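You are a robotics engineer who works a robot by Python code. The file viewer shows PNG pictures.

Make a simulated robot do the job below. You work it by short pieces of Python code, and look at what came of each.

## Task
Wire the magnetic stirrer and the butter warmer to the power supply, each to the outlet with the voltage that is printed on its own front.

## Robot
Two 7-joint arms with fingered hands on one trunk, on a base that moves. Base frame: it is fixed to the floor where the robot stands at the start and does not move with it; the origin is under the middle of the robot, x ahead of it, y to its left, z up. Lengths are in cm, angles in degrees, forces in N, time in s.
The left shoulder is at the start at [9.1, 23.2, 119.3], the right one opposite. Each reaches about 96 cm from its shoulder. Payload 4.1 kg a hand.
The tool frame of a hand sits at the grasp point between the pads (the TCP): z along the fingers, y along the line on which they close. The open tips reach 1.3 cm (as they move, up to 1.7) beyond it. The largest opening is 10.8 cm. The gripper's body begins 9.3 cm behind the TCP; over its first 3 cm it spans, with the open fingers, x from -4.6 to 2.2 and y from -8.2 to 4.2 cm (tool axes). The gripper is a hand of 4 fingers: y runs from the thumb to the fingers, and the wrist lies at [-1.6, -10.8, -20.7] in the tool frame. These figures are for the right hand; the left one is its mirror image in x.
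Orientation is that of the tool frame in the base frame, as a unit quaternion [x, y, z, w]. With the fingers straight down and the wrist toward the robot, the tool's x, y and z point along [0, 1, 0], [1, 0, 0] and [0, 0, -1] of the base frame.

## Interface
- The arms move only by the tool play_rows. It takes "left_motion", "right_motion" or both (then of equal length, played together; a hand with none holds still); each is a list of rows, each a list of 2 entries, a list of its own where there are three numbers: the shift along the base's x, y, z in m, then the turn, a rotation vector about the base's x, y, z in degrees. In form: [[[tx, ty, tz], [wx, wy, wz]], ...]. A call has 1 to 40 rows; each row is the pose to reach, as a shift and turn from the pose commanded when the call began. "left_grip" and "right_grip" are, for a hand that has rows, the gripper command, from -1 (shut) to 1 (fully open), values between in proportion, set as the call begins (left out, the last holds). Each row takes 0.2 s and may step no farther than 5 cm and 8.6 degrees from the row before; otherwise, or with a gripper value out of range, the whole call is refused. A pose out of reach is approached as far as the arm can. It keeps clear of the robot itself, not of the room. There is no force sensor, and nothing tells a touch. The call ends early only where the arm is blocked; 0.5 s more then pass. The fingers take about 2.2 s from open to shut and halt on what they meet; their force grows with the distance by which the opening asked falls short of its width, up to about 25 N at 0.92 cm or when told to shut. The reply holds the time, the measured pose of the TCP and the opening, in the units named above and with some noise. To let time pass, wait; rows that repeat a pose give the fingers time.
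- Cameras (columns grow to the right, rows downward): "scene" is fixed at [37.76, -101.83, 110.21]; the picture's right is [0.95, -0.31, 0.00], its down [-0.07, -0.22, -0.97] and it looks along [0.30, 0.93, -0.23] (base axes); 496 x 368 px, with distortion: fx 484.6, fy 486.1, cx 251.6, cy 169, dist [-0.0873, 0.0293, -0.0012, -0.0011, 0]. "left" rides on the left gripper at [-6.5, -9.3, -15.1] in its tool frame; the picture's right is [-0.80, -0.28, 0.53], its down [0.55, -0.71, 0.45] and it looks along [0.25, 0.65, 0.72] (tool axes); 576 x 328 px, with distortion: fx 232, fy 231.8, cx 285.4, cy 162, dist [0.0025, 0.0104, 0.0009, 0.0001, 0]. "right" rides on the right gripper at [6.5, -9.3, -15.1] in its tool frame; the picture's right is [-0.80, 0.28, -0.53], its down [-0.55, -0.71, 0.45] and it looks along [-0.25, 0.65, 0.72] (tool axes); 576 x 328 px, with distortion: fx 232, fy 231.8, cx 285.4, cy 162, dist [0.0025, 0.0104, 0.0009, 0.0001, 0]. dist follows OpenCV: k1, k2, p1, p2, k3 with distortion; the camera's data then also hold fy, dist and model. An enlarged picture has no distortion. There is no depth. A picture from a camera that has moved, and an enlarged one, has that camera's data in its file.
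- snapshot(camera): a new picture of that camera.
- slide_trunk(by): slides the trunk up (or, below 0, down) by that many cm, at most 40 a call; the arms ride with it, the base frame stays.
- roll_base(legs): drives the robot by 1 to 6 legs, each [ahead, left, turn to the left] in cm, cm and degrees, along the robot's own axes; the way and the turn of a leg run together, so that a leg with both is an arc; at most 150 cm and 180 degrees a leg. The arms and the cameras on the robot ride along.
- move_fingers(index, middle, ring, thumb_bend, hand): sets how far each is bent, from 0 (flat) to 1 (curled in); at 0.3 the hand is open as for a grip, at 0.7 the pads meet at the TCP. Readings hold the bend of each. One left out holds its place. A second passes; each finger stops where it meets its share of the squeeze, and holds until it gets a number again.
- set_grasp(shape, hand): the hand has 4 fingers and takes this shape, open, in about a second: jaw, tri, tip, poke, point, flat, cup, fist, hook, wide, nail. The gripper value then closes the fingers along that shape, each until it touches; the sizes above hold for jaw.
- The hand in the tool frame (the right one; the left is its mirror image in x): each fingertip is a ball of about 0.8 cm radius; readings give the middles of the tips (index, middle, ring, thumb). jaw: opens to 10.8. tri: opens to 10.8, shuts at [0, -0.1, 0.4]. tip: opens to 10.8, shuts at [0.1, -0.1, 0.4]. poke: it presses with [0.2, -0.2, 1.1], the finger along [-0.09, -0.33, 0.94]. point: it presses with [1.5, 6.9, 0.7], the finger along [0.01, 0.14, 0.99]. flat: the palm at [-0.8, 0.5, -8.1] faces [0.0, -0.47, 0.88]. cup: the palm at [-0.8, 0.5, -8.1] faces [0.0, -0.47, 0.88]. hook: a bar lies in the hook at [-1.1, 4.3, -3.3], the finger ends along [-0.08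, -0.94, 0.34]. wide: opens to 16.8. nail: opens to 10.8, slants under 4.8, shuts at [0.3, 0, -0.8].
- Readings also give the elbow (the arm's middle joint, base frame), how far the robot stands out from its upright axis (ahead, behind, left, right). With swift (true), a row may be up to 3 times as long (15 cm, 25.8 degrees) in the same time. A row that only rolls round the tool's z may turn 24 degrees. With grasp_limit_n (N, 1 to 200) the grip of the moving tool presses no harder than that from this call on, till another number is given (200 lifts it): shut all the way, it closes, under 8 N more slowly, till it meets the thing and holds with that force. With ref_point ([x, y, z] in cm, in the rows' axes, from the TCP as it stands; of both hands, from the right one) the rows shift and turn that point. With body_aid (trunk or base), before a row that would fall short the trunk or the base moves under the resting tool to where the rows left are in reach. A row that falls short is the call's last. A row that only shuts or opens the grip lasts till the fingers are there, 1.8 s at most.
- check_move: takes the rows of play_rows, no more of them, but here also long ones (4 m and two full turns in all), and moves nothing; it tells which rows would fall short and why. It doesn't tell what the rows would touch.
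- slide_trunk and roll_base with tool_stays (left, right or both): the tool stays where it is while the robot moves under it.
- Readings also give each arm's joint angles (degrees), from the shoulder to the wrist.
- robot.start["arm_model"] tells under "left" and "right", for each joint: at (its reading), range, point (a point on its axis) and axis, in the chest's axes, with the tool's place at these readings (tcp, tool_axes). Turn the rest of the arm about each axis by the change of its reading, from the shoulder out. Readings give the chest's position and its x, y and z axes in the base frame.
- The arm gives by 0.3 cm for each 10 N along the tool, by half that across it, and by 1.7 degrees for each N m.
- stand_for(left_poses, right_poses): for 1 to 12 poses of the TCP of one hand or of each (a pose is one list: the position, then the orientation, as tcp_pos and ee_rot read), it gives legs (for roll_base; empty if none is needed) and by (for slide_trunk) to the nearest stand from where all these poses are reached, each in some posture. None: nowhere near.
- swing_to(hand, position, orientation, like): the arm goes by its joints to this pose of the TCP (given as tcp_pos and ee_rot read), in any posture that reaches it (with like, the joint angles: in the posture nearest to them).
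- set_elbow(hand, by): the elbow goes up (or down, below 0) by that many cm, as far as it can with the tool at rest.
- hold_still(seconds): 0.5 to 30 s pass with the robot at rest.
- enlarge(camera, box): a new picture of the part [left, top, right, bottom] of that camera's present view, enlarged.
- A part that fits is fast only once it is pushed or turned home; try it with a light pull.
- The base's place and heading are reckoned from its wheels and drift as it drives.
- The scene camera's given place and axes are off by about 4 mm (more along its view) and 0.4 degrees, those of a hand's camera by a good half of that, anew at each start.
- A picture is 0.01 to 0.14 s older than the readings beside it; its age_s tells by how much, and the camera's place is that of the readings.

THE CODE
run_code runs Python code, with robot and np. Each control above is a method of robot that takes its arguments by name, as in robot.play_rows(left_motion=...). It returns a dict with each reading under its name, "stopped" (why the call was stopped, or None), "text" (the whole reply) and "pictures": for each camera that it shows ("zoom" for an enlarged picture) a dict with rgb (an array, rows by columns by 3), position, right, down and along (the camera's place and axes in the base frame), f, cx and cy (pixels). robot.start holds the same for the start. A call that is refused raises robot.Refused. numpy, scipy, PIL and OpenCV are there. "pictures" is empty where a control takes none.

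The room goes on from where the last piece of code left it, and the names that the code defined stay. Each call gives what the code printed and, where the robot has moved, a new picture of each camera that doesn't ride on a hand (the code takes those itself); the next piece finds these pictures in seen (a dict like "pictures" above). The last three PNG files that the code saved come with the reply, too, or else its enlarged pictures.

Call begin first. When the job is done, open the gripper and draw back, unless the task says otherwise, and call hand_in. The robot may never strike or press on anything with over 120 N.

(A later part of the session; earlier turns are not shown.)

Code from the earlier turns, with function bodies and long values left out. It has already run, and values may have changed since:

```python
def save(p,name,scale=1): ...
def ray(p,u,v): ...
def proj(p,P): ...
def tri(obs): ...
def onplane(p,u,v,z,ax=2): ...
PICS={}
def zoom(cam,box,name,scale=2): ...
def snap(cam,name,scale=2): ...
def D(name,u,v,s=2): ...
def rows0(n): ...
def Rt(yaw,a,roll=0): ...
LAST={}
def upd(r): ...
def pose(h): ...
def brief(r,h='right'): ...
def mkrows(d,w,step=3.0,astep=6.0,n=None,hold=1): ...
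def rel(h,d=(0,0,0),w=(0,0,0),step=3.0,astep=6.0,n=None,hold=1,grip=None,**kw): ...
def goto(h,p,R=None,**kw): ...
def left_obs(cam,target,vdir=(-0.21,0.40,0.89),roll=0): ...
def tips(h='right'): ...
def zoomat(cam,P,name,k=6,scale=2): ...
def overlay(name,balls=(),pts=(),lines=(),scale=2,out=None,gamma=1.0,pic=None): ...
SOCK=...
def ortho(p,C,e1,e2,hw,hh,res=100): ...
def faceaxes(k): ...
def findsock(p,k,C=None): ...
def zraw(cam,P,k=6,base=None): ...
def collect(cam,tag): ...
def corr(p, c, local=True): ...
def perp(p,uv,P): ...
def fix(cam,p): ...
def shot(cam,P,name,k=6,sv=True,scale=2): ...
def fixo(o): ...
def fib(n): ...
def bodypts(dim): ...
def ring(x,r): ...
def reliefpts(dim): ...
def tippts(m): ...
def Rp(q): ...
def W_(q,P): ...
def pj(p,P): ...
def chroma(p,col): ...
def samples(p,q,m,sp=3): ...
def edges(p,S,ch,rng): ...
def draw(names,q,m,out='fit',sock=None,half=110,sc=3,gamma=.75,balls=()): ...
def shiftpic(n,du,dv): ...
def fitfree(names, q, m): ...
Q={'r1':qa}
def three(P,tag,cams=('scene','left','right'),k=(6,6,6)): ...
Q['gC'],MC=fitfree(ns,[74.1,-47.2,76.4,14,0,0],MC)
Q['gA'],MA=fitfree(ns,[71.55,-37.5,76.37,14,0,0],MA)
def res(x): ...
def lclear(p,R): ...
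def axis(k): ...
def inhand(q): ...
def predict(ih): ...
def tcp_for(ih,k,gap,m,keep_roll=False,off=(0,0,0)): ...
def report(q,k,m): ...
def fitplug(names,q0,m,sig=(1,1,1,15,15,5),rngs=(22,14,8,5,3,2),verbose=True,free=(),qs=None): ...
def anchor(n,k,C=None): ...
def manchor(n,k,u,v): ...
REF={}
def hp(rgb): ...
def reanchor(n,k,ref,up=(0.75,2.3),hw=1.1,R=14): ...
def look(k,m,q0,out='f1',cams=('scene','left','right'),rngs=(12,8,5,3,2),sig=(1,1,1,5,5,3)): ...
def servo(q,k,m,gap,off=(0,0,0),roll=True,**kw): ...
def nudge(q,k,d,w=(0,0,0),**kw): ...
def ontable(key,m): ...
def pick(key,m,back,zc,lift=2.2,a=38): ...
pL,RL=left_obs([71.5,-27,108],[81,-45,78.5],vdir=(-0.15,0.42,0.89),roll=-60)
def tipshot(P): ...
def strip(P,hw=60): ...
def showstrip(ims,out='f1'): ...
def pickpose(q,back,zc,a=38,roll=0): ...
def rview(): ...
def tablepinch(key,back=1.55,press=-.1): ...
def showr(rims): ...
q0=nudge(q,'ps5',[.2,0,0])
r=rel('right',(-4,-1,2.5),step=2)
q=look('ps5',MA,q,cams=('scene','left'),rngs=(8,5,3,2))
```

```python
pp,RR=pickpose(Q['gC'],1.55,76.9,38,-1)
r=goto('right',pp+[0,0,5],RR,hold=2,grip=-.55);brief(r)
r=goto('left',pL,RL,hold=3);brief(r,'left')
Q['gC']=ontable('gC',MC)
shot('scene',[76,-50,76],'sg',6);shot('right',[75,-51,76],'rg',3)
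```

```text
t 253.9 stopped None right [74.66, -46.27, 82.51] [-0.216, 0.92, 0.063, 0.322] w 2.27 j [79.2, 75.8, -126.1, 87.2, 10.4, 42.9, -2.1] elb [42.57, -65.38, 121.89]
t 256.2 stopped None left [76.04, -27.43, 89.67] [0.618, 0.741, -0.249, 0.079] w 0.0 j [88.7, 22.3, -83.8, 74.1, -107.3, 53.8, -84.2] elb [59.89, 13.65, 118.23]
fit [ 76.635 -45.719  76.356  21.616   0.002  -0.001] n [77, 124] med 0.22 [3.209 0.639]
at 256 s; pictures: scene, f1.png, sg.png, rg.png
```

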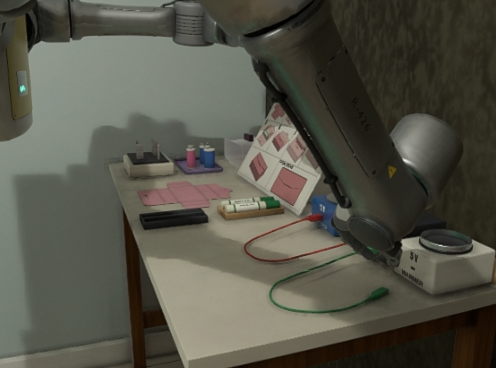

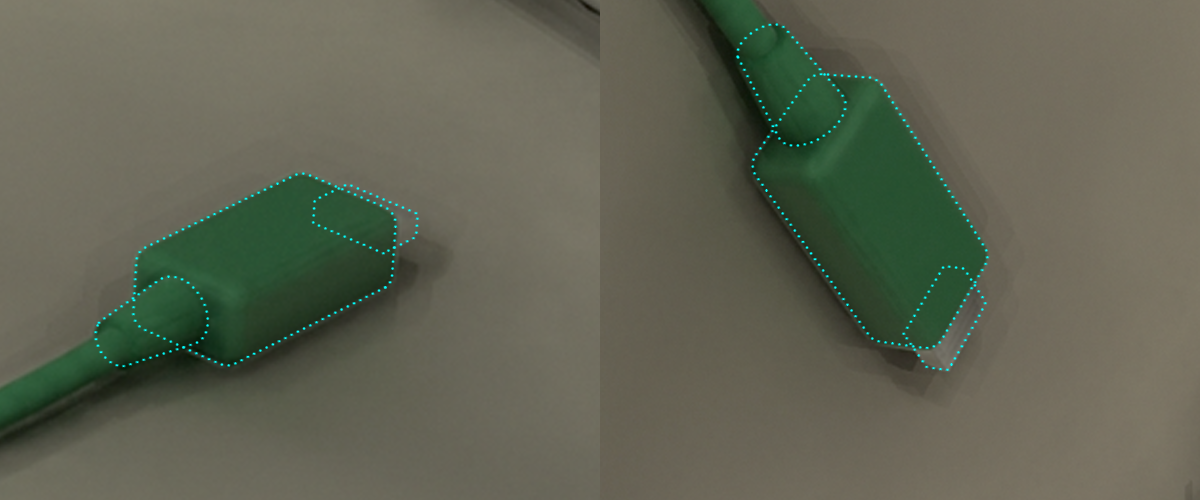

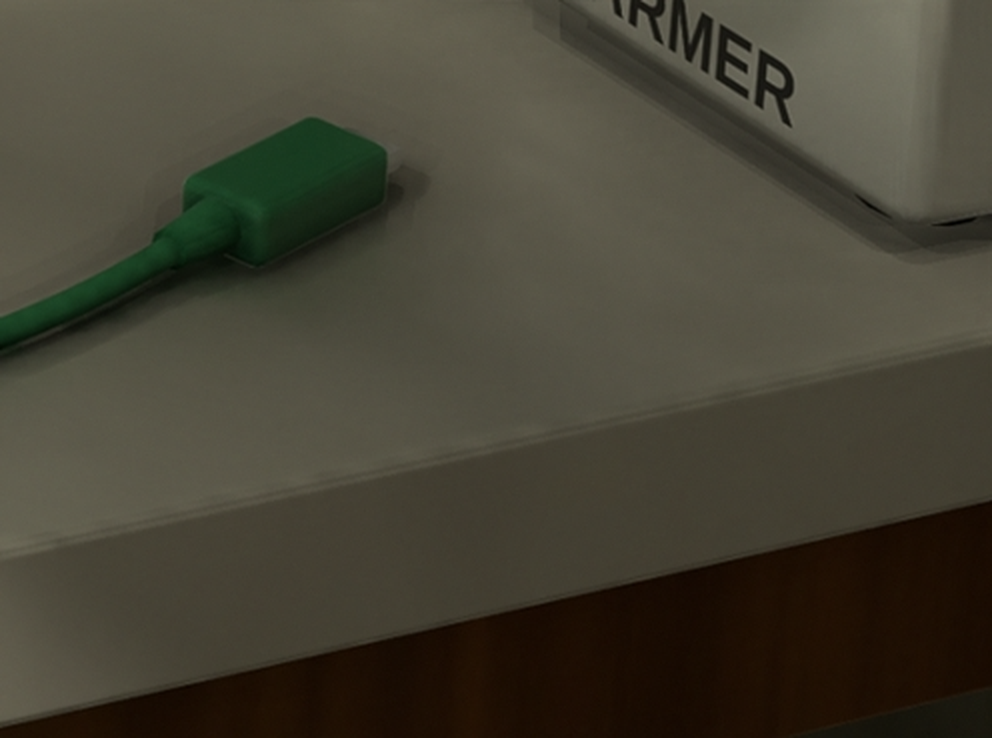

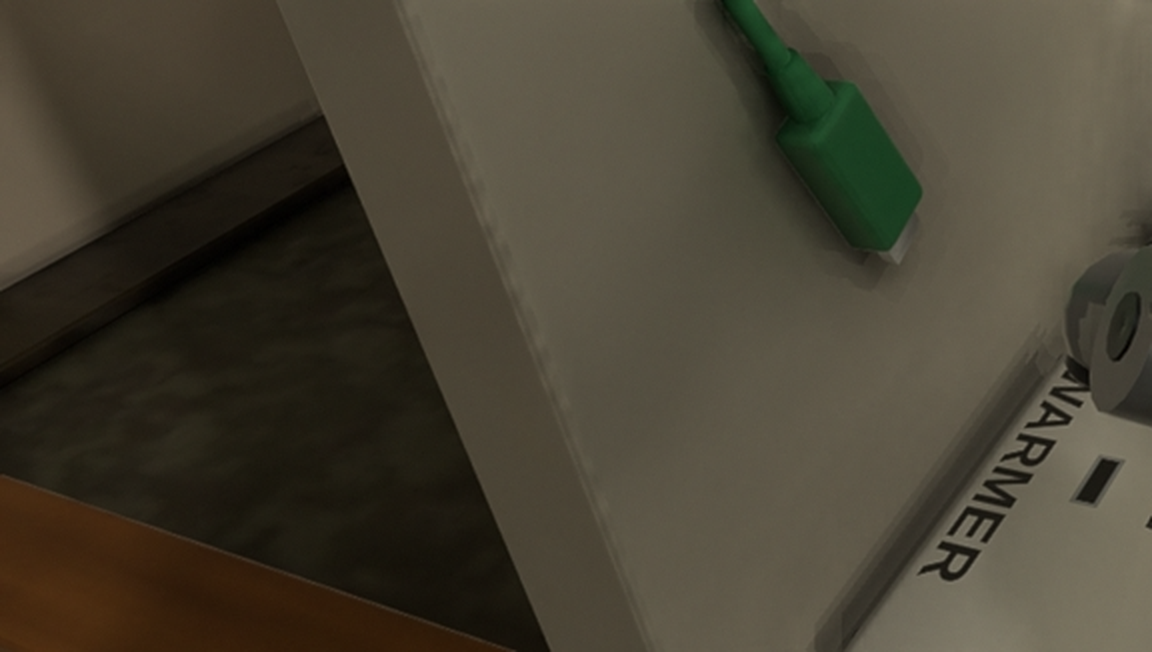

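```python
print([onplane(*D('sg',*uv),75.85) for uv in [(10,555),(500,447),(985,341)]])
print([onplane(*D('rg',*uv),75.85) for uv in [(400,5),(520,320),(648,645)]])
tablepinch('gC',back=1.55,press=-.15)
r=rel('right',(0,0,.3),hold=0)
cC=W_(Q['gC'],np.array([-1.55,0,0]));d=np.array([76.3,-50.65,cC[2]])-cC;dy=2.6-Q['gC'][3];print(d,dy)
r=rel('right',d,(0,0,dy),step=.7,astep=3,hold=2);brief(r);print(r['right_fingertips'],tips()[[0,3]])
q0=np.array([76.3+1.55,-50.58,76.4,2.6,0,0])
ns=three(W_(q0,np.array([-1.,0,0])),'e',k=(6,6,4))
q,_=fitplug(['se','re'],q0,MC,sig=(.5,.5,.1,8,3,3),rngs=(14,8,6,4,2));draw(ns,q,MC,'f1');print(W_(q,np.array([-1.55,0,0])))
```

```text
[array([ 68.108, -52.07 ,  75.85 ]), array([ 74.818, -51.729,  75.85 ]), array([ 81.942, -51.385,  75.85 ])]
[array([ 70.27 , -51.792,  75.85 ]), array([ 74.468, -51.626,  75.85 ]), array([ 79.729, -51.364,  75.85 ])]
[[-0.06, 1.84, 0.41], [-0.94, -0.46, -5.18], [-2.74, -0.78, -5.97], [-0.12, -2.12, 0.3]] [[ 74.445 -44.487  76.861]
 [ 75.9   -48.167  77.075]]
[[0.06, 1.31, 0.45], [-0.92, -0.19, -6.27], [-2.72, -0.48, -7.08], [0.11, -1.09, 0.28]] [[ 74.516 -44.676  76.823]
 [ 75.278 -46.954  76.972]]
[ 1.106 -4.36   0.   ] -19.01647668958736
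t 266.3 stopped None right [75.94, -50.63, 77.46] [-0.026, 0.945, -0.001, 0.325] w 0.72 j [64.1, 78.4, -111.4, 92.6, 24.6, 22.3, -5.9] elb [39.45, -67.28, 117.85]
[[0.06, 1.31, 0.45], [-0.79, -0.25, -5.83], [-2.72, -0.67, -6.7], [0.16, -1.21, 0.29]] [[ 76.106 -49.318  77.044]
 [ 76.051 -51.842  77.156]]
fit [ 77.874 -50.733  76.387  -3.505  -0.151   0.929] n [45, 68] med 0.32 []
[ 76.327 -50.638  76.383]
at 266 s; pictures: scene, f1.png
```

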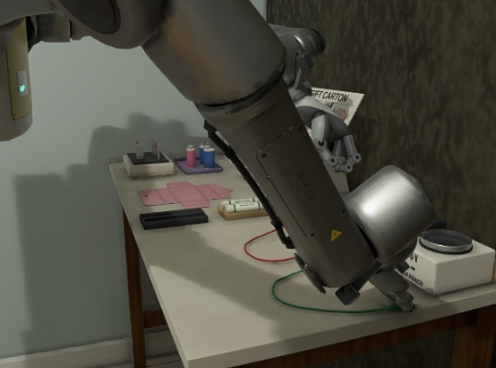

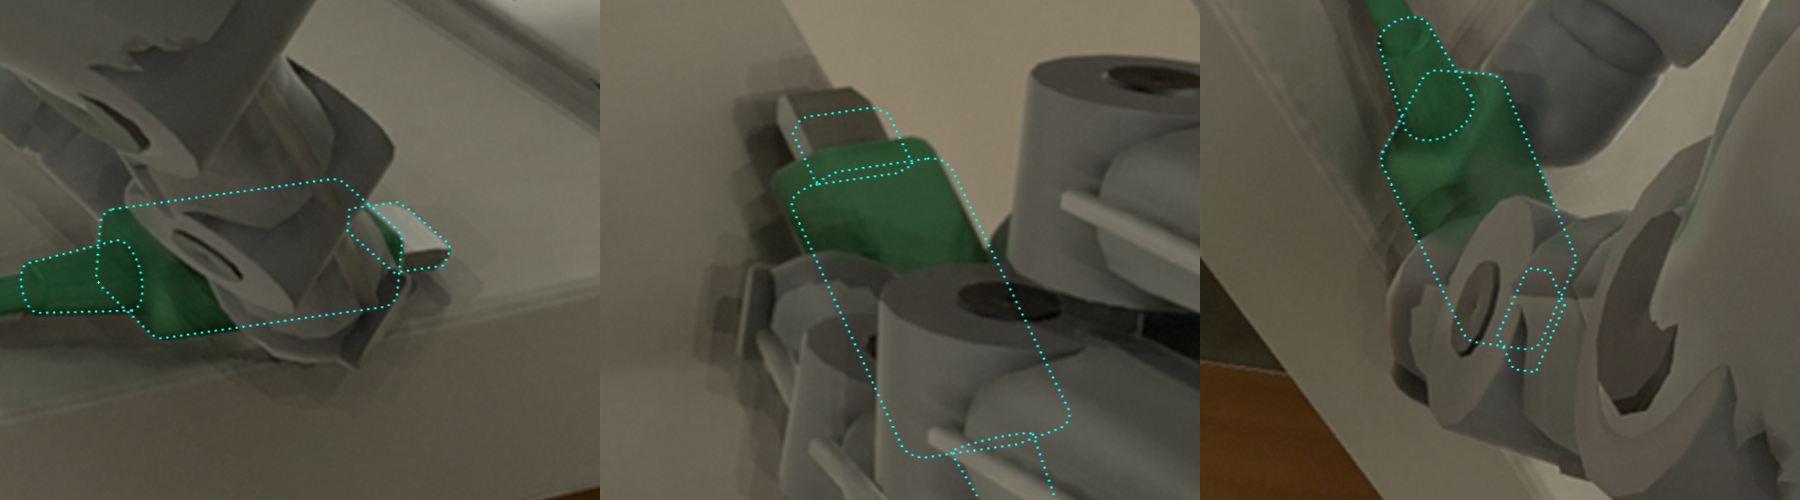

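```python
r=rel('right',(0,-.58,-.05),step=.2,hold=1);print(tips()[[0,3]])
rims=[rview()]
mid=tips()[[0,3]].mean(0)-pose('right')[0]
r=rel('right',(0,0,-.42),(11,0,0),n=7,hold=2,grip=-1,grasp_limit_n=2,ref_point=list(mid));print(r['right_fingertips'],tips()[[0,3]]);rims.append(rview())
q0=q.copy();q0[1]-=.58;q0[2]=76.35
ns=three(W_(q0,np.array([-1.,0,0])),'e',k=(6,6,4))
q,_=fitplug(['se','re'],q0,MC,sig=(.5,.5,.1,8,3,5),rngs=(14,8,6,4,2),free=['re']);draw(ns,q,MC,'f1',balls=tips()[[0,3]]);print(W_(q,np.array([-1.55,0,0])));showr(rims)
```

```text
[[ 76.077 -49.959  76.941]
 [ 76.02  -52.483  77.058]]
[[-0.03, 1.5, 0.54], [-0.95, -0.35, -5.57], [-2.69, -0.72, -6.5], [0.0, -1.24, 0.32]] [[ 76.168 -49.697  76.886]
 [ 76.148 -52.428  76.571]]
fit [ 77.81  -51.318  76.377  -3.901  -0.318   0.063] n [37, 56] med 0.24 [ 1.981 -3.39 ]
[ 76.264 -51.213  76.369]
at 270 s; pictures: scene, f1.png, f2.png
```

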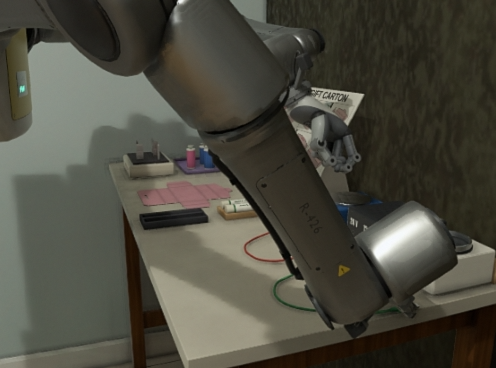

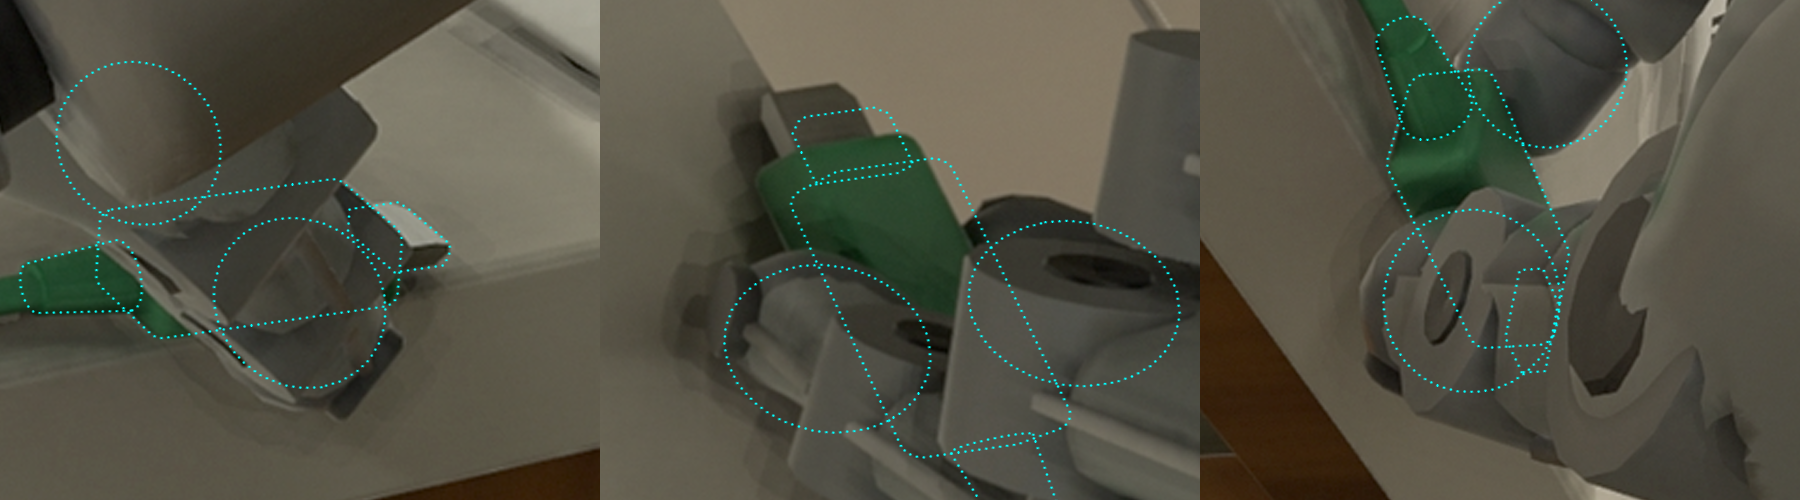

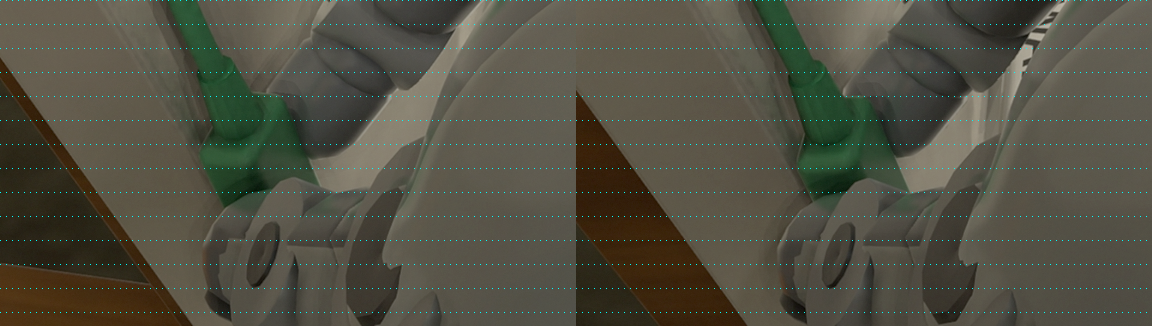

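```python
mid=tips()[[0,3]].mean(0)-pose('right')[0]
r=rel('right',(0,-.12,-.28),(6,0,0),n=5,hold=2,ref_point=list(mid));print(r['right_fingertips'],tips()[[0,3]]);rims=[rview()]
ns=three(W_(q,np.array([-1.,0,0])),'e',k=(6,6,4))
q,_=fitplug(['se','re'],q,MC,sig=(.5,.2,.1,8,3,8),rngs=(10,6,4,2),free=['re']);draw(ns,q,MC,'f3',balls=tips()[[0,3]])
r=rel('right',n=1,hold=4,grip=-1,grasp_limit_n=10);print(r['right_fingertips'],tips()[[0,3]]);rims.append(rview())
IH=inhand(q)
r=rel('right',(0,.1,1.0),step=.3,hold=0);r=rel('right',(0,2.5,0.2),step=.8,hold=2);print(r['right_fingertips'],tips()[[0,3]]);rims.append(rview());brief(r)
q0=predict(IH)
ns=three(W_(q0,np.array([-1.,0,0])),'e',k=(6,6,4))
q,_=fitplug(['se','re'],q0,MC,sig=(.5,.2,.5,8,5,15),rngs=(14,8,6,4,2),free=['re']);draw(ns,q,MC,'f1',balls=tips()[[0,3]]);showr(rims)
```

```text
[[-0.03, 1.5, 0.54], [-0.95, -0.35, -5.57], [-2.69, -0.72, -6.5], [0.0, -1.24, 0.32]] [[ 76.198 -49.73   76.832]
 [ 76.178 -52.416  76.247]]
fit [ 77.623 -51.353  76.38   -4.002  -0.065   1.543] n [0, 53] med 0.18 [ 9.958 -4.781]
[[0.15, 1.27, 0.51], [-0.89, -0.19, -6.14], [-2.7, -0.53, -6.94], [0.08, -1.1, 0.28]] [[ 76.081 -49.915  76.702]
 [ 76.114 -52.258  76.273]]
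[[0.07, 1.43, 0.48], [-0.83, -0.37, -6.09], [-2.73, -0.49, -6.95], [0.08, -1.1, 0.28]] [[ 76.159 -47.41   77.93 ]
 [ 76.152 -49.891  77.396]]
t 275.6 stopped None right [75.99, -48.91, 77.95] [0.021, 0.936, 0.136, 0.324] w 0.42 j [58.9, 75.9, -108.5, 86.4, 32.8, 39.6, -6.5] elb [39.71, -67.19, 115.14]
fit [ 77.613 -48.999  77.498  -1.935  -0.41    2.906] n [0, 52] med 0.16 [1.427 0.204]
at 276 s; pictures: scene, f3.png, f1.png, f2.png
```

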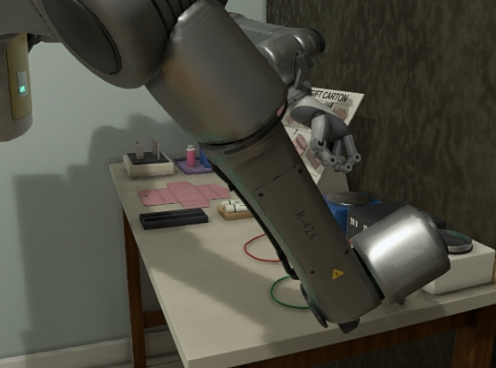

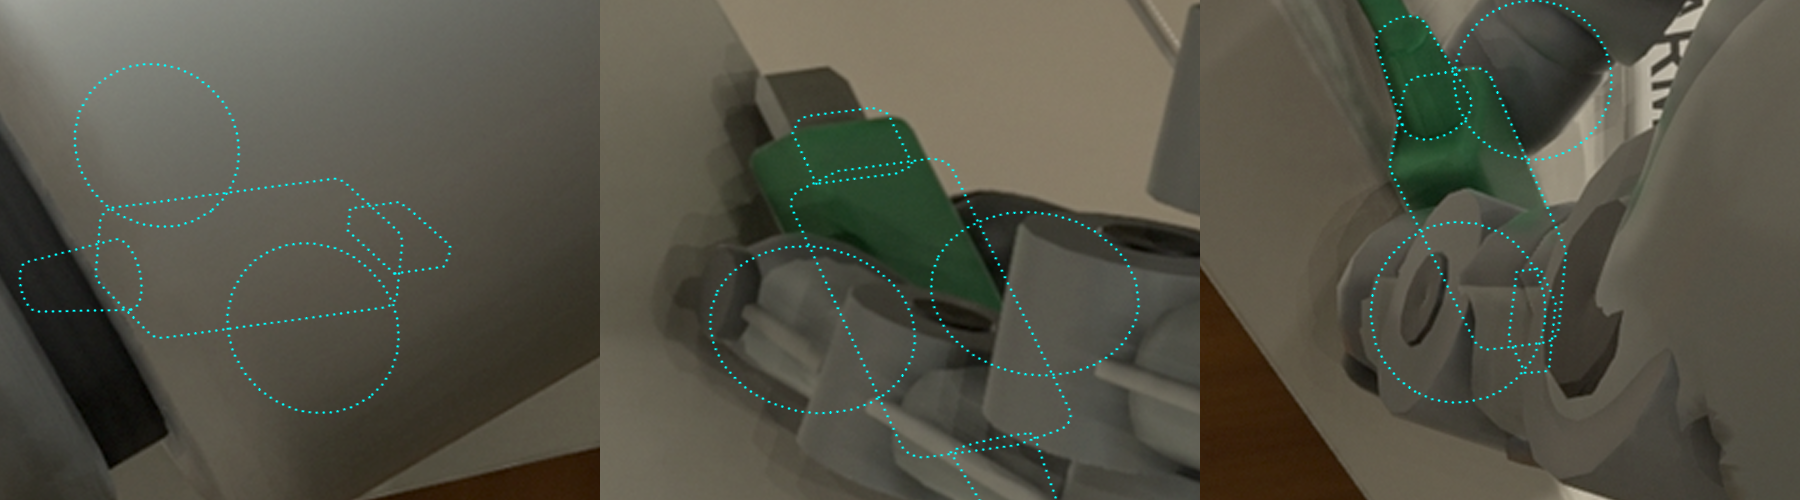

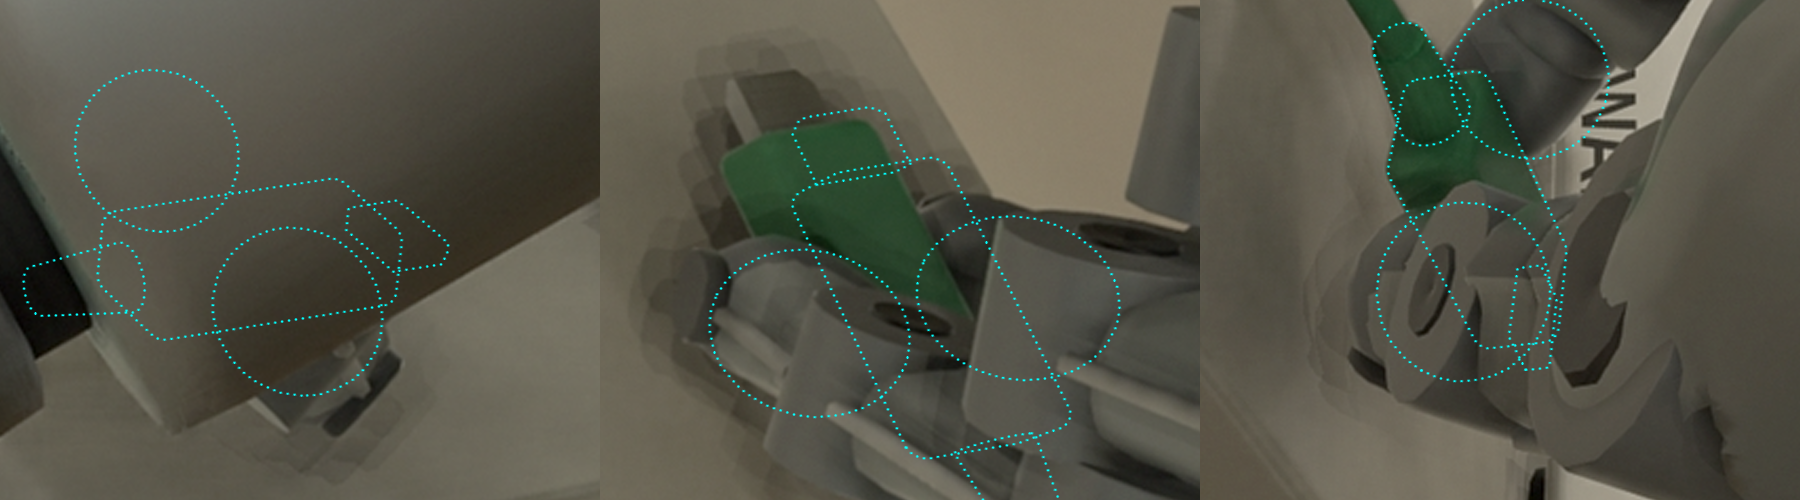

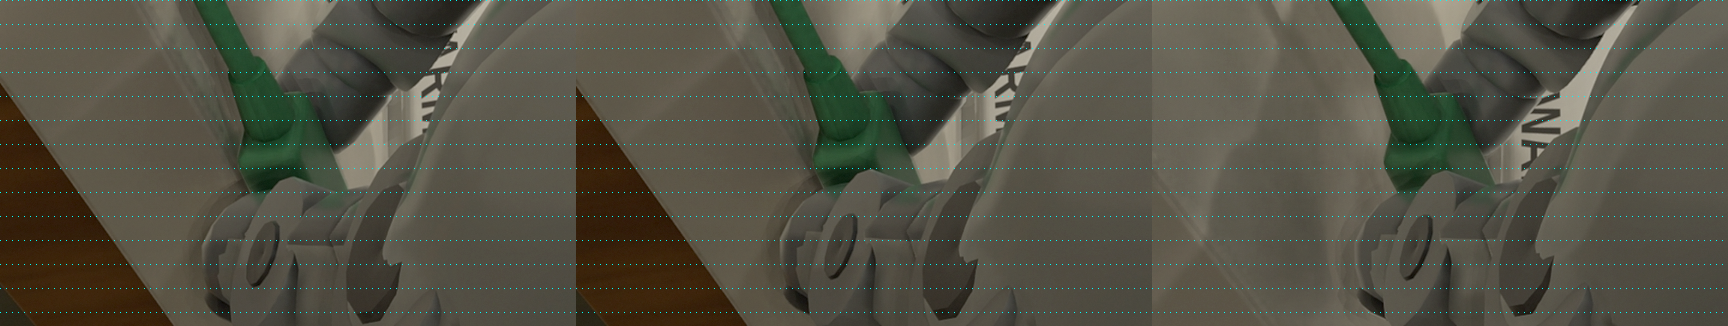

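```python
rims=[rview()];IH=inhand(q)
mid=tips()[[0,3]].mean(0)-pose('right')[0]
r=rel('right',(0,0,.2),(-12,0,0),n=5,hold=3,grip=-1,grasp_limit_n=22,ref_point=list(mid));rims.append(rview());print(r['right_fingertips'],tips()[[0,3]])
q0=predict(IH)
def free_look(q0,sig=(.5,.2,.5,8,5,15)):
    ns=three(W_(q0,np.array([-1.,0,0])),'e',k=(6,6,4))
    q,_=fitplug(ns,q0,MC,sig=sig,rngs=(30,20,14,8,6,4,2),free=['re','le']);draw(ns,q,MC,'f1',balls=tips()[[0,3]]);return q
q=free_look(q0)
r=upd(robot.hold_still(seconds=3));rims.append(rview());q=free_look(q);showr(rims)
```

```text
[[0.02, 1.28, 0.53], [-0.95, -0.31, -6.28], [-2.69, -0.38, -7.07], [0.07, -1.02, 0.24]] [[ 76.144 -47.449  77.693]
 [ 76.042 -49.765  77.725]]
fit [ 77.667 -49.033  77.692  -2.454   0.071  -7.569] n [48, 57, 53] med 0.21 [-27.022 -13.166   8.281  -3.686]
fit [ 77.636 -49.057  77.733  -2.537  -0.059  -8.005] n [45, 56, 54] med 0.22 [-29.876 -13.151   8.006  -3.563]
at 280 s; pictures: scene, f1.png, f2.png
```

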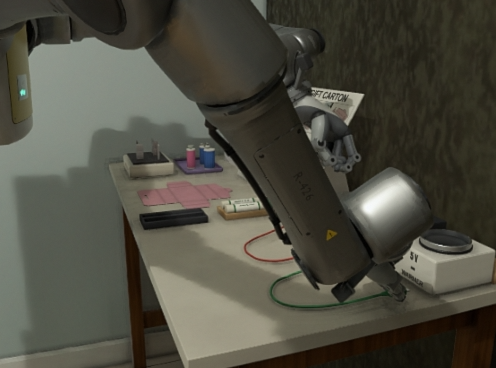

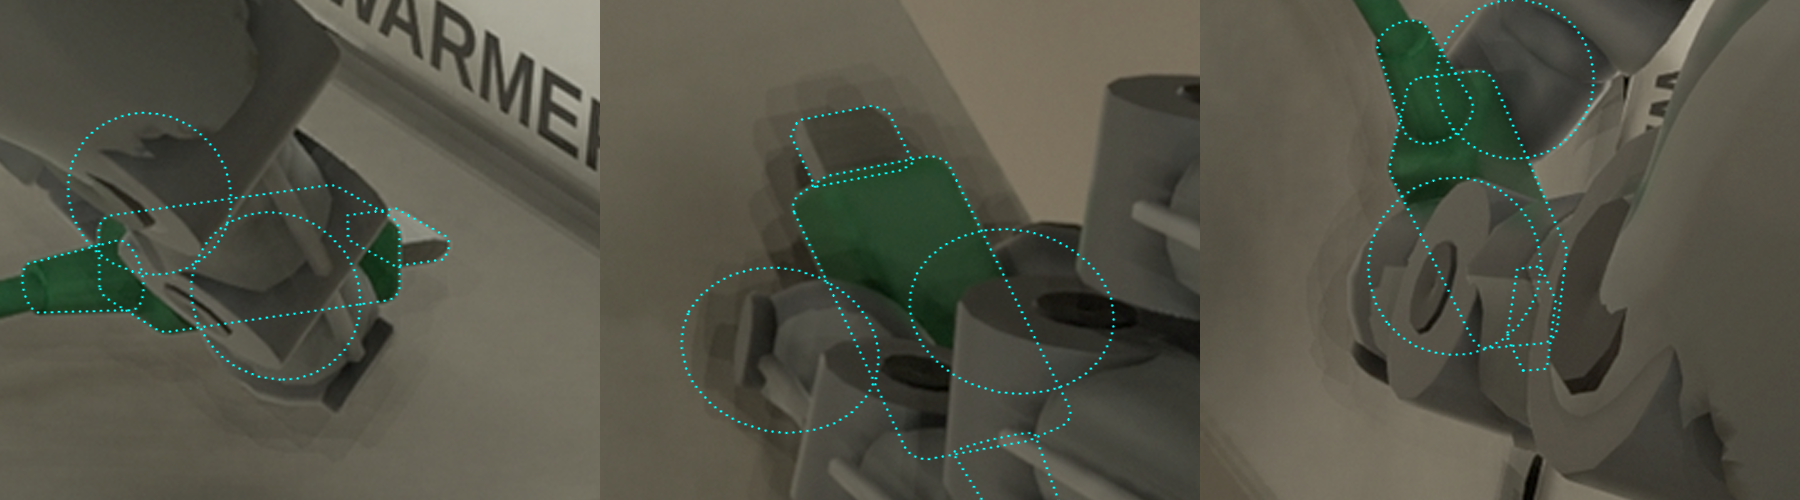

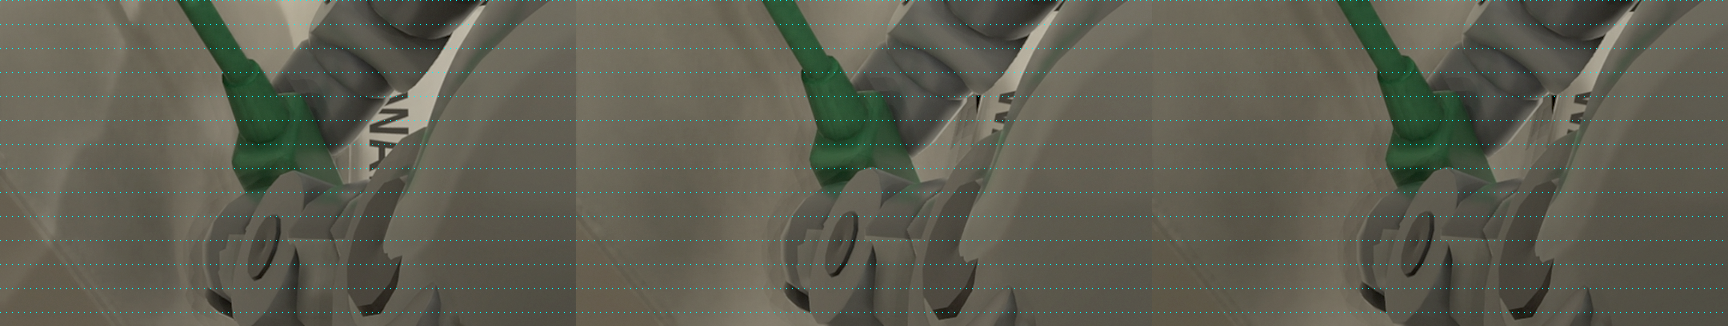

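```python
IH=inhand(q);P,R=tcp_for(IH,'wa',1.3,MC);print(P,R.as_quat())
r=goto('right',P,R,step=.7,astep=2,hold=3);brief(r)
q=look('wa',MC,predict(IH),rngs=(20,12,8,5,3,2))
```

```text
[ 78.274 -44.776  79.039] [-0.031  0.939  0.122  0.321]
t 282.6 stopped None right [78.41, -44.7, 79.16] [-0.032, 0.939, 0.117, 0.322] w 0.46 j [67.0, 72.9, -113.6, 87.2, 29.6, 36.2, -4.0] elb [42.87, -65.09, 116.32]
  re-anchor se [0.052 0.567] 0.75;  re-anchor le [-8.313 -9.176] 0.96;
fit [ 80.226 -44.421  78.711   2.99   -0.781   1.364] n [16, 51, 55] med 0.24 [-7.195 -8.981]
tip rel socket (in,left,up) [-1.073  0.461  0.008] yaw,pitch,roll err [ 0.49 -0.78  1.36]
at 283 s; pictures: scene, f1.png
```

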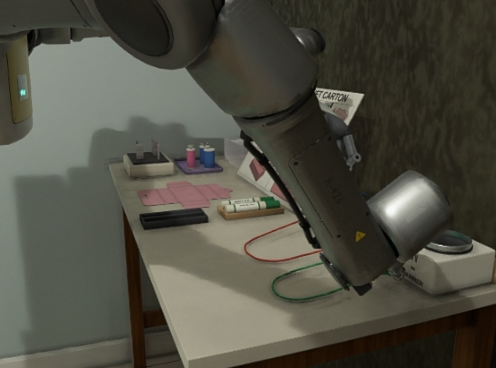

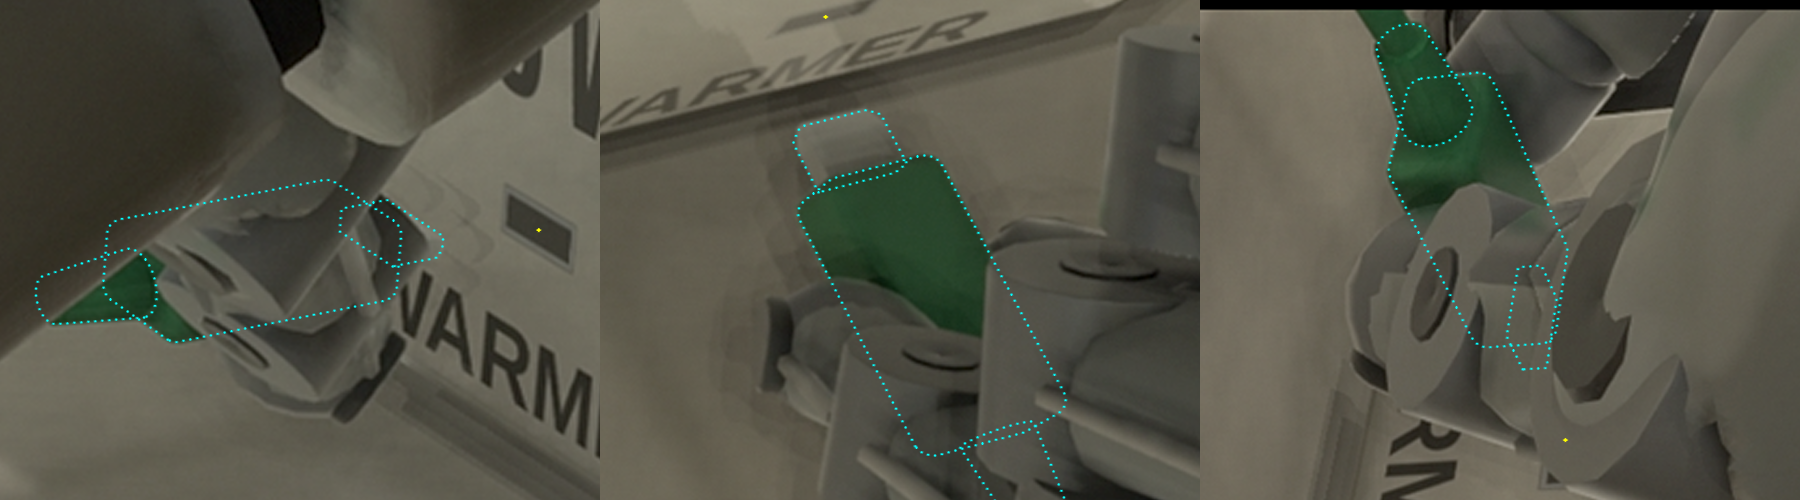

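```python
q0=nudge(q,'wa',[.7,-.45,-.01],step=.2);q=look('wa',MC,q0)
p=PICS['se'];overlay('se',lines=[tuple(W_(q,np.array([[x,sy*.415,sz*.125] for x in (0,.6)]))) for sy in(-1,1) for sz in (-1,1)],gamma=.6,scale=2)
```

```text
t 284.3 stopped None right [79.08, -45.12, 79.02] [-0.031, 0.939, 0.117, 0.323] w 0.46 j [67.2, 71.9, -114.0, 84.7, 29.5, 37.7, -3.1] elb [43.26, -64.96, 115.89]
  re-anchor se [4.628 3.708] 0.16;  re-anchor le [-7.977 -8.92 ] 0.95;
fit [ 80.973 -44.842  78.6     2.406  -0.789   1.753] n [7, 48, 52] med 0.21 [-4.449 -0.497]
tip rel socket (in,left,up) [-0.345  0.002 -0.103] yaw,pitch,roll err [-0.09 -0.79  1.75]
at 284 s; pictures: scene, f1.png, se_o.png
```

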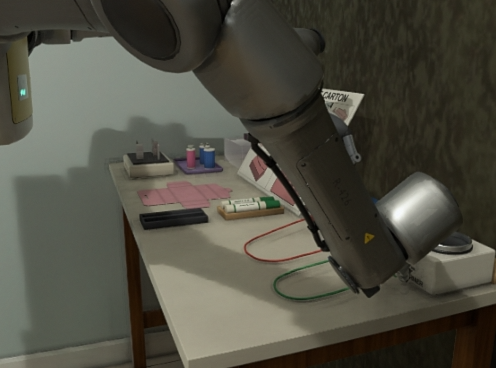

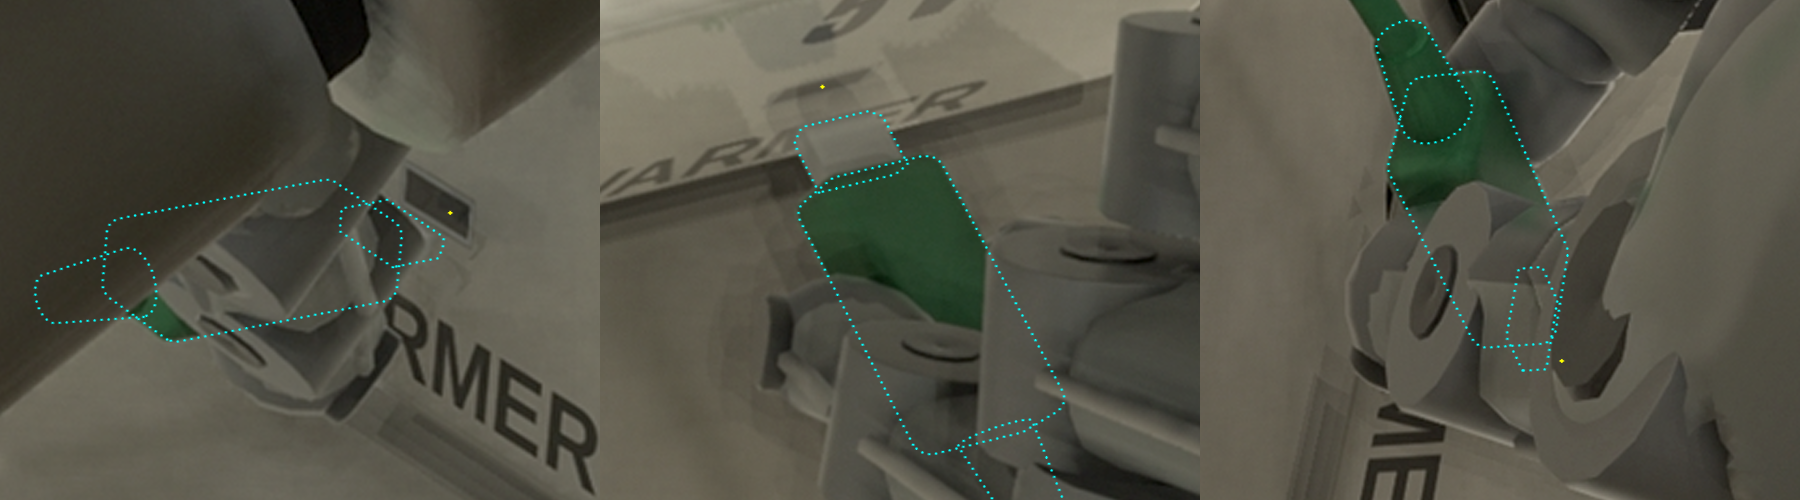

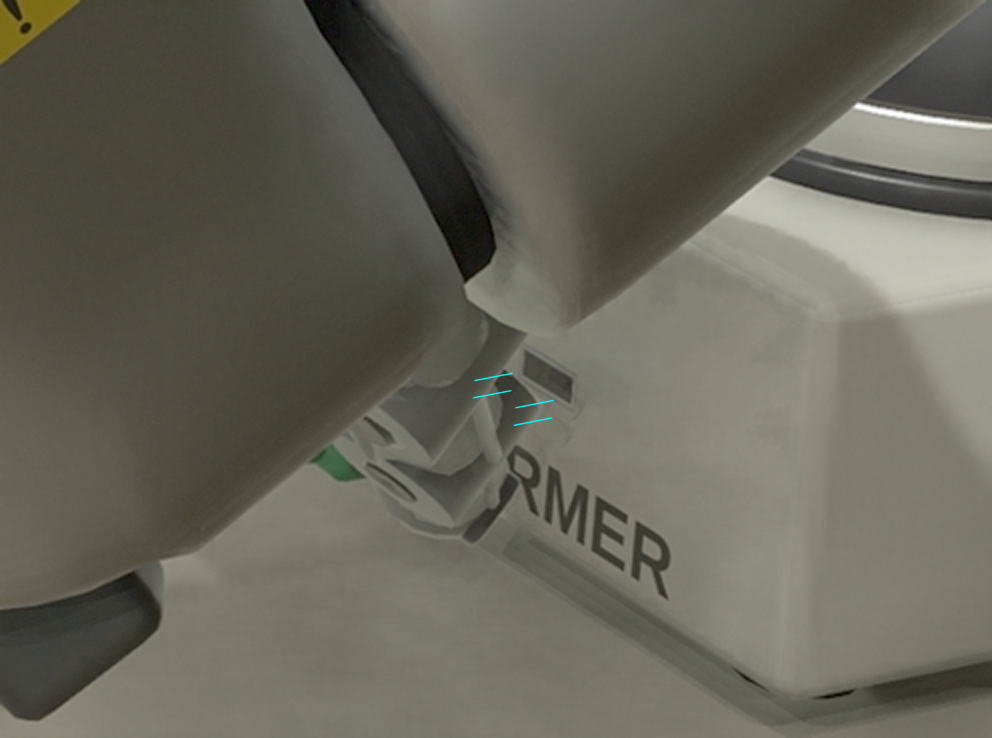

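```python
def look(k,m,q0,out='f1',cams=('scene','left','right'),rngs=(12,8,5,3,2),sig=(1,1,1,5,5,3)):
    ns=three(W_(q0,np.array([.3,0,0]))+[0,0,.5],'e',cams=cams,k=[4 if c=='right' else 6 for c in cams])
    for n in ns:
        if n=='se' and k=='wa': reanchor(n,k,REF[k]['s'],up=(-2.3,-1.0),hw=2.6)
        elif n[0] in REF[k]: reanchor(n,k,REF[k][n[0]])
    print()
    q,_=fitplug(ns,q0,m,free=['re'],sig=sig,rngs=rngs);report(q,k,m);draw(ns,q,m,out,sock=SOCK[k]);return q
q=look('wa',MC,q)
```

```text
re-anchor se [-0.097  0.223] 0.73;  re-anchor le [-8.353 -9.216] 0.94;
fit [ 80.991 -44.878  78.54    2.995  -0.302   1.657] n [8, 49, 53] med 0.23 [-2.348 -3.457]
tip rel socket (in,left,up) [-0.328 -0.028 -0.169] yaw,pitch,roll err [ 0.49 -0.3   1.66]
at 284 s; pictures: f1.png
```

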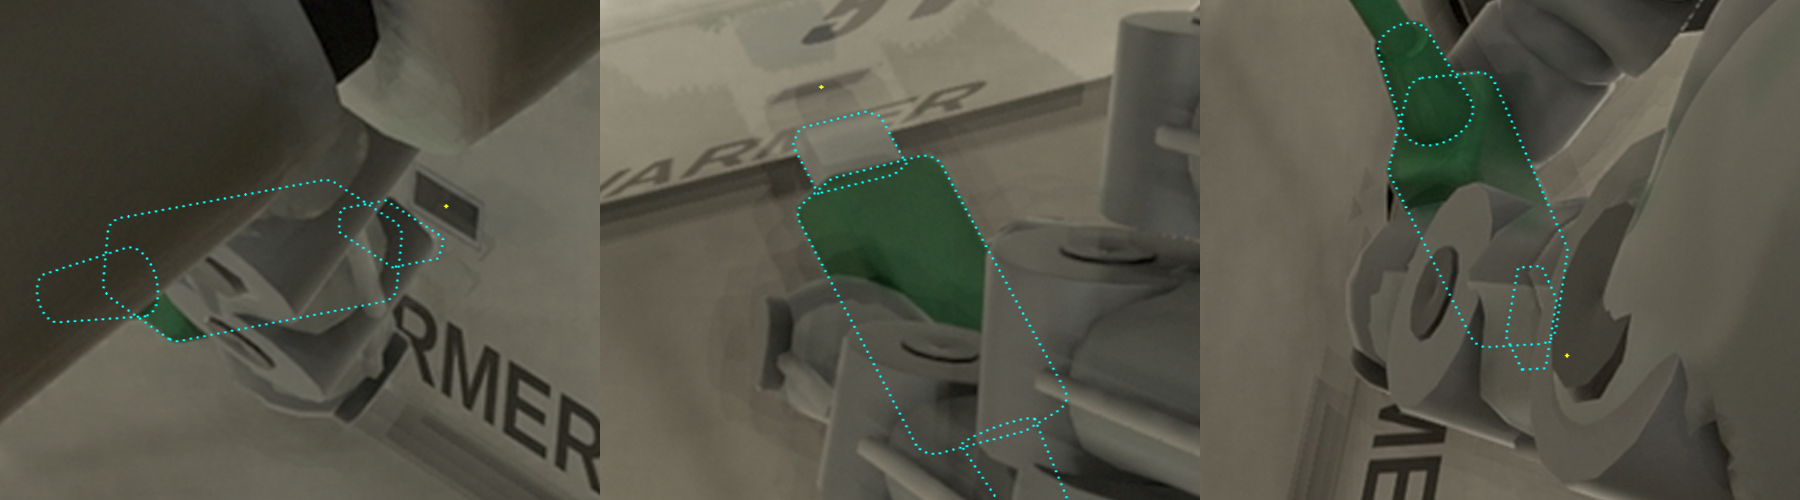

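```python
tp=W_(q,np.array([.65,0,0]))-pose('right')[0]
q0=nudge(q,'wa',[.15,.03,.17],w=(-1.6,0,0),n=3,ref_point=list(tp));q=look('wa',MC,q0)
```

```text
t 286.0 stopped None right [79.23, -45.11, 79.19] [-0.035, 0.94, 0.106, 0.321] w 0.46 j [68.0, 72.1, -114.4, 85.4, 28.6, 36.3, -2.7] elb [43.42, -64.96, 116.08]
  re-anchor se [-0.096  0.032] 0.74;  re-anchor le [-7.652 -8.677] 0.93;
fit [ 81.062 -44.848  78.712   3.303  -0.221   0.664] n [17, 47, 53] med 0.2 [-2.921 -1.044]
tip rel socket (in,left,up) [-0.256  0.002  0.003] yaw,pitch,roll err [ 0.8  -0.22  0.66]
at 286 s; pictures: scene, f1.png
```

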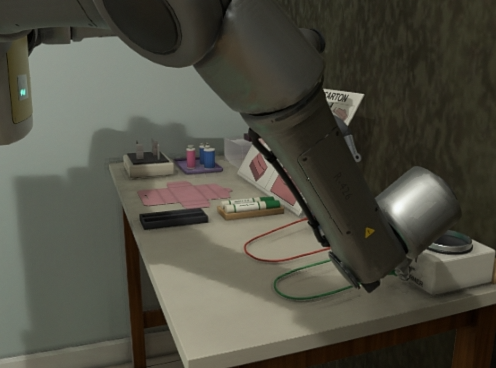

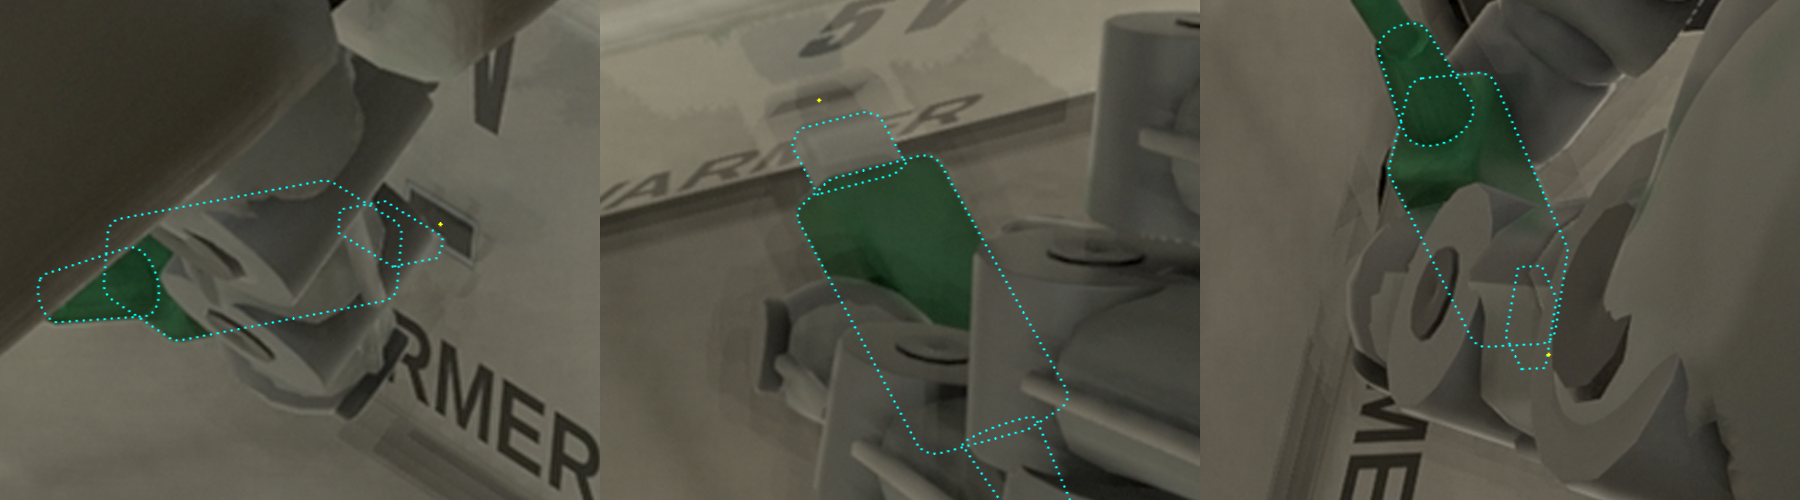

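```python
q0=nudge(q,'wa',[.5,0,0],step=.12);q=look('wa',MC,q0);print(inhand(q)[0])
```

```text
t 288.1 stopped None right [79.55, -45.0, 79.33] [-0.036, 0.94, 0.108, 0.321] w 0.47 j [68.3, 71.5, -114.7, 84.3, 28.5, 36.9, -2.0] elb [43.31, -64.64, 116.13]
  re-anchor se [-0.373  0.473] 0.62;  re-anchor le [-9.251 -8.203] 0.81;
fit [ 81.352 -44.653  78.708   8.855   1.409   1.681] n [14, 44, 48] med 0.27 [ 1.94  -6.431]
tip rel socket (in,left,up) [ 0.038  0.247 -0.02 ] yaw,pitch,roll err [6.36 1.41 1.68]
[-1.045 -0.021  1.632]
at 288 s; pictures: scene, f1.png
```

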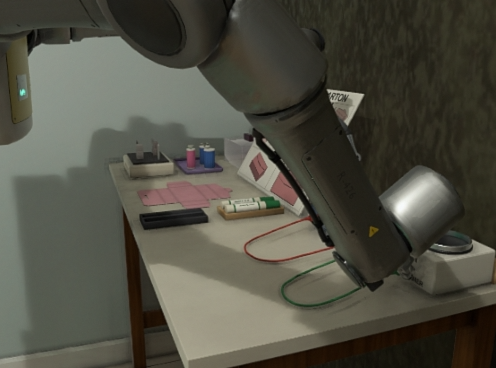

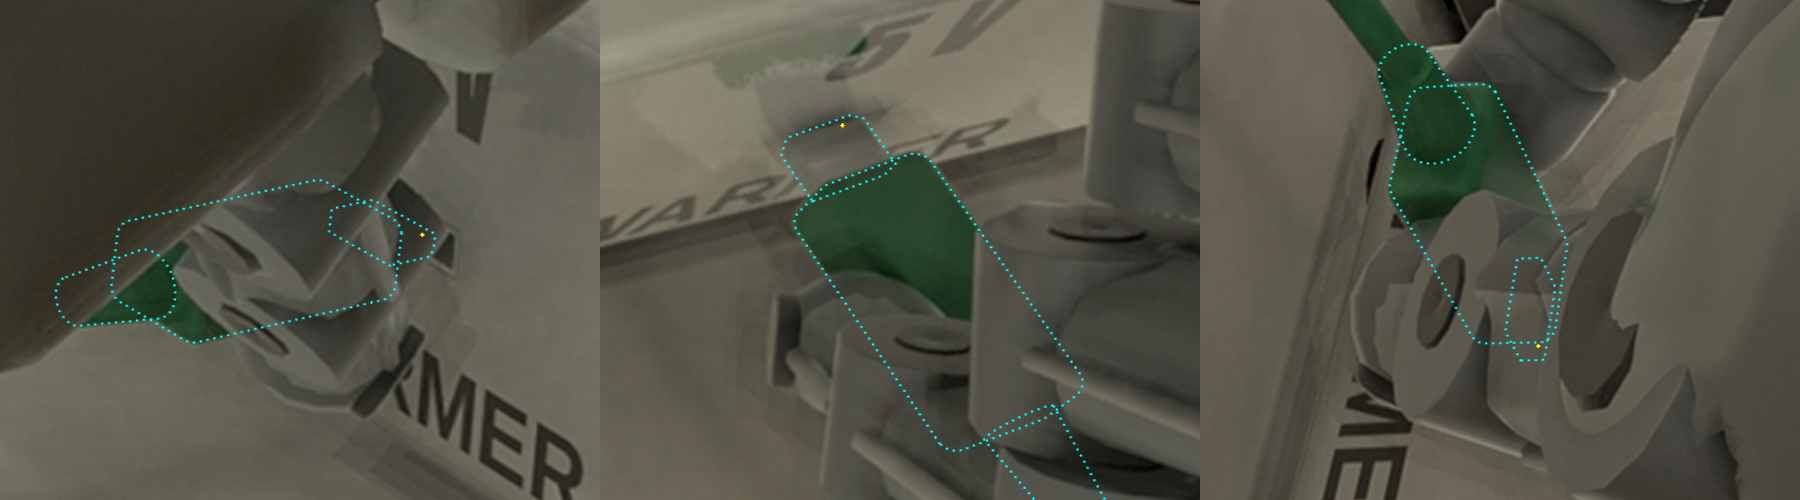

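```python
q0=nudge(q,'wa',[-.55,0,0],step=.2);q=look('wa',MC,q0,rngs=(16,12,8,5,3,2));print(inhand(q)[0],LAST['right_fingertips'])
```

```text
t 289.9 stopped None right [79.22, -45.02, 79.22] [-0.035, 0.94, 0.107, 0.322] w 0.35 j [68.0, 72.1, -114.2, 85.4, 28.5, 36.2, -2.5] elb [43.28, -64.92, 116.2]
  re-anchor se [-0.109  0.331] 0.73;  re-anchor le [-8.348 -9.212] 0.94;
fit [ 81.095 -44.756  78.69    4.16    1.17    2.694] n [18, 46, 52] med 0.19 [ 5.677 -8.369]
tip rel socket (in,left,up) [-0.22   0.102 -0.035] yaw,pitch,roll err [1.66 1.17 2.69]
[-1.156 -0.09   1.588] [[-0.07, 1.25, 0.54], [-0.85, -0.21, -6.28], [-2.69, -0.38, -7.07], [0.16, -1.08, 0.32]]
at 290 s; pictures: scene, f1.png
```

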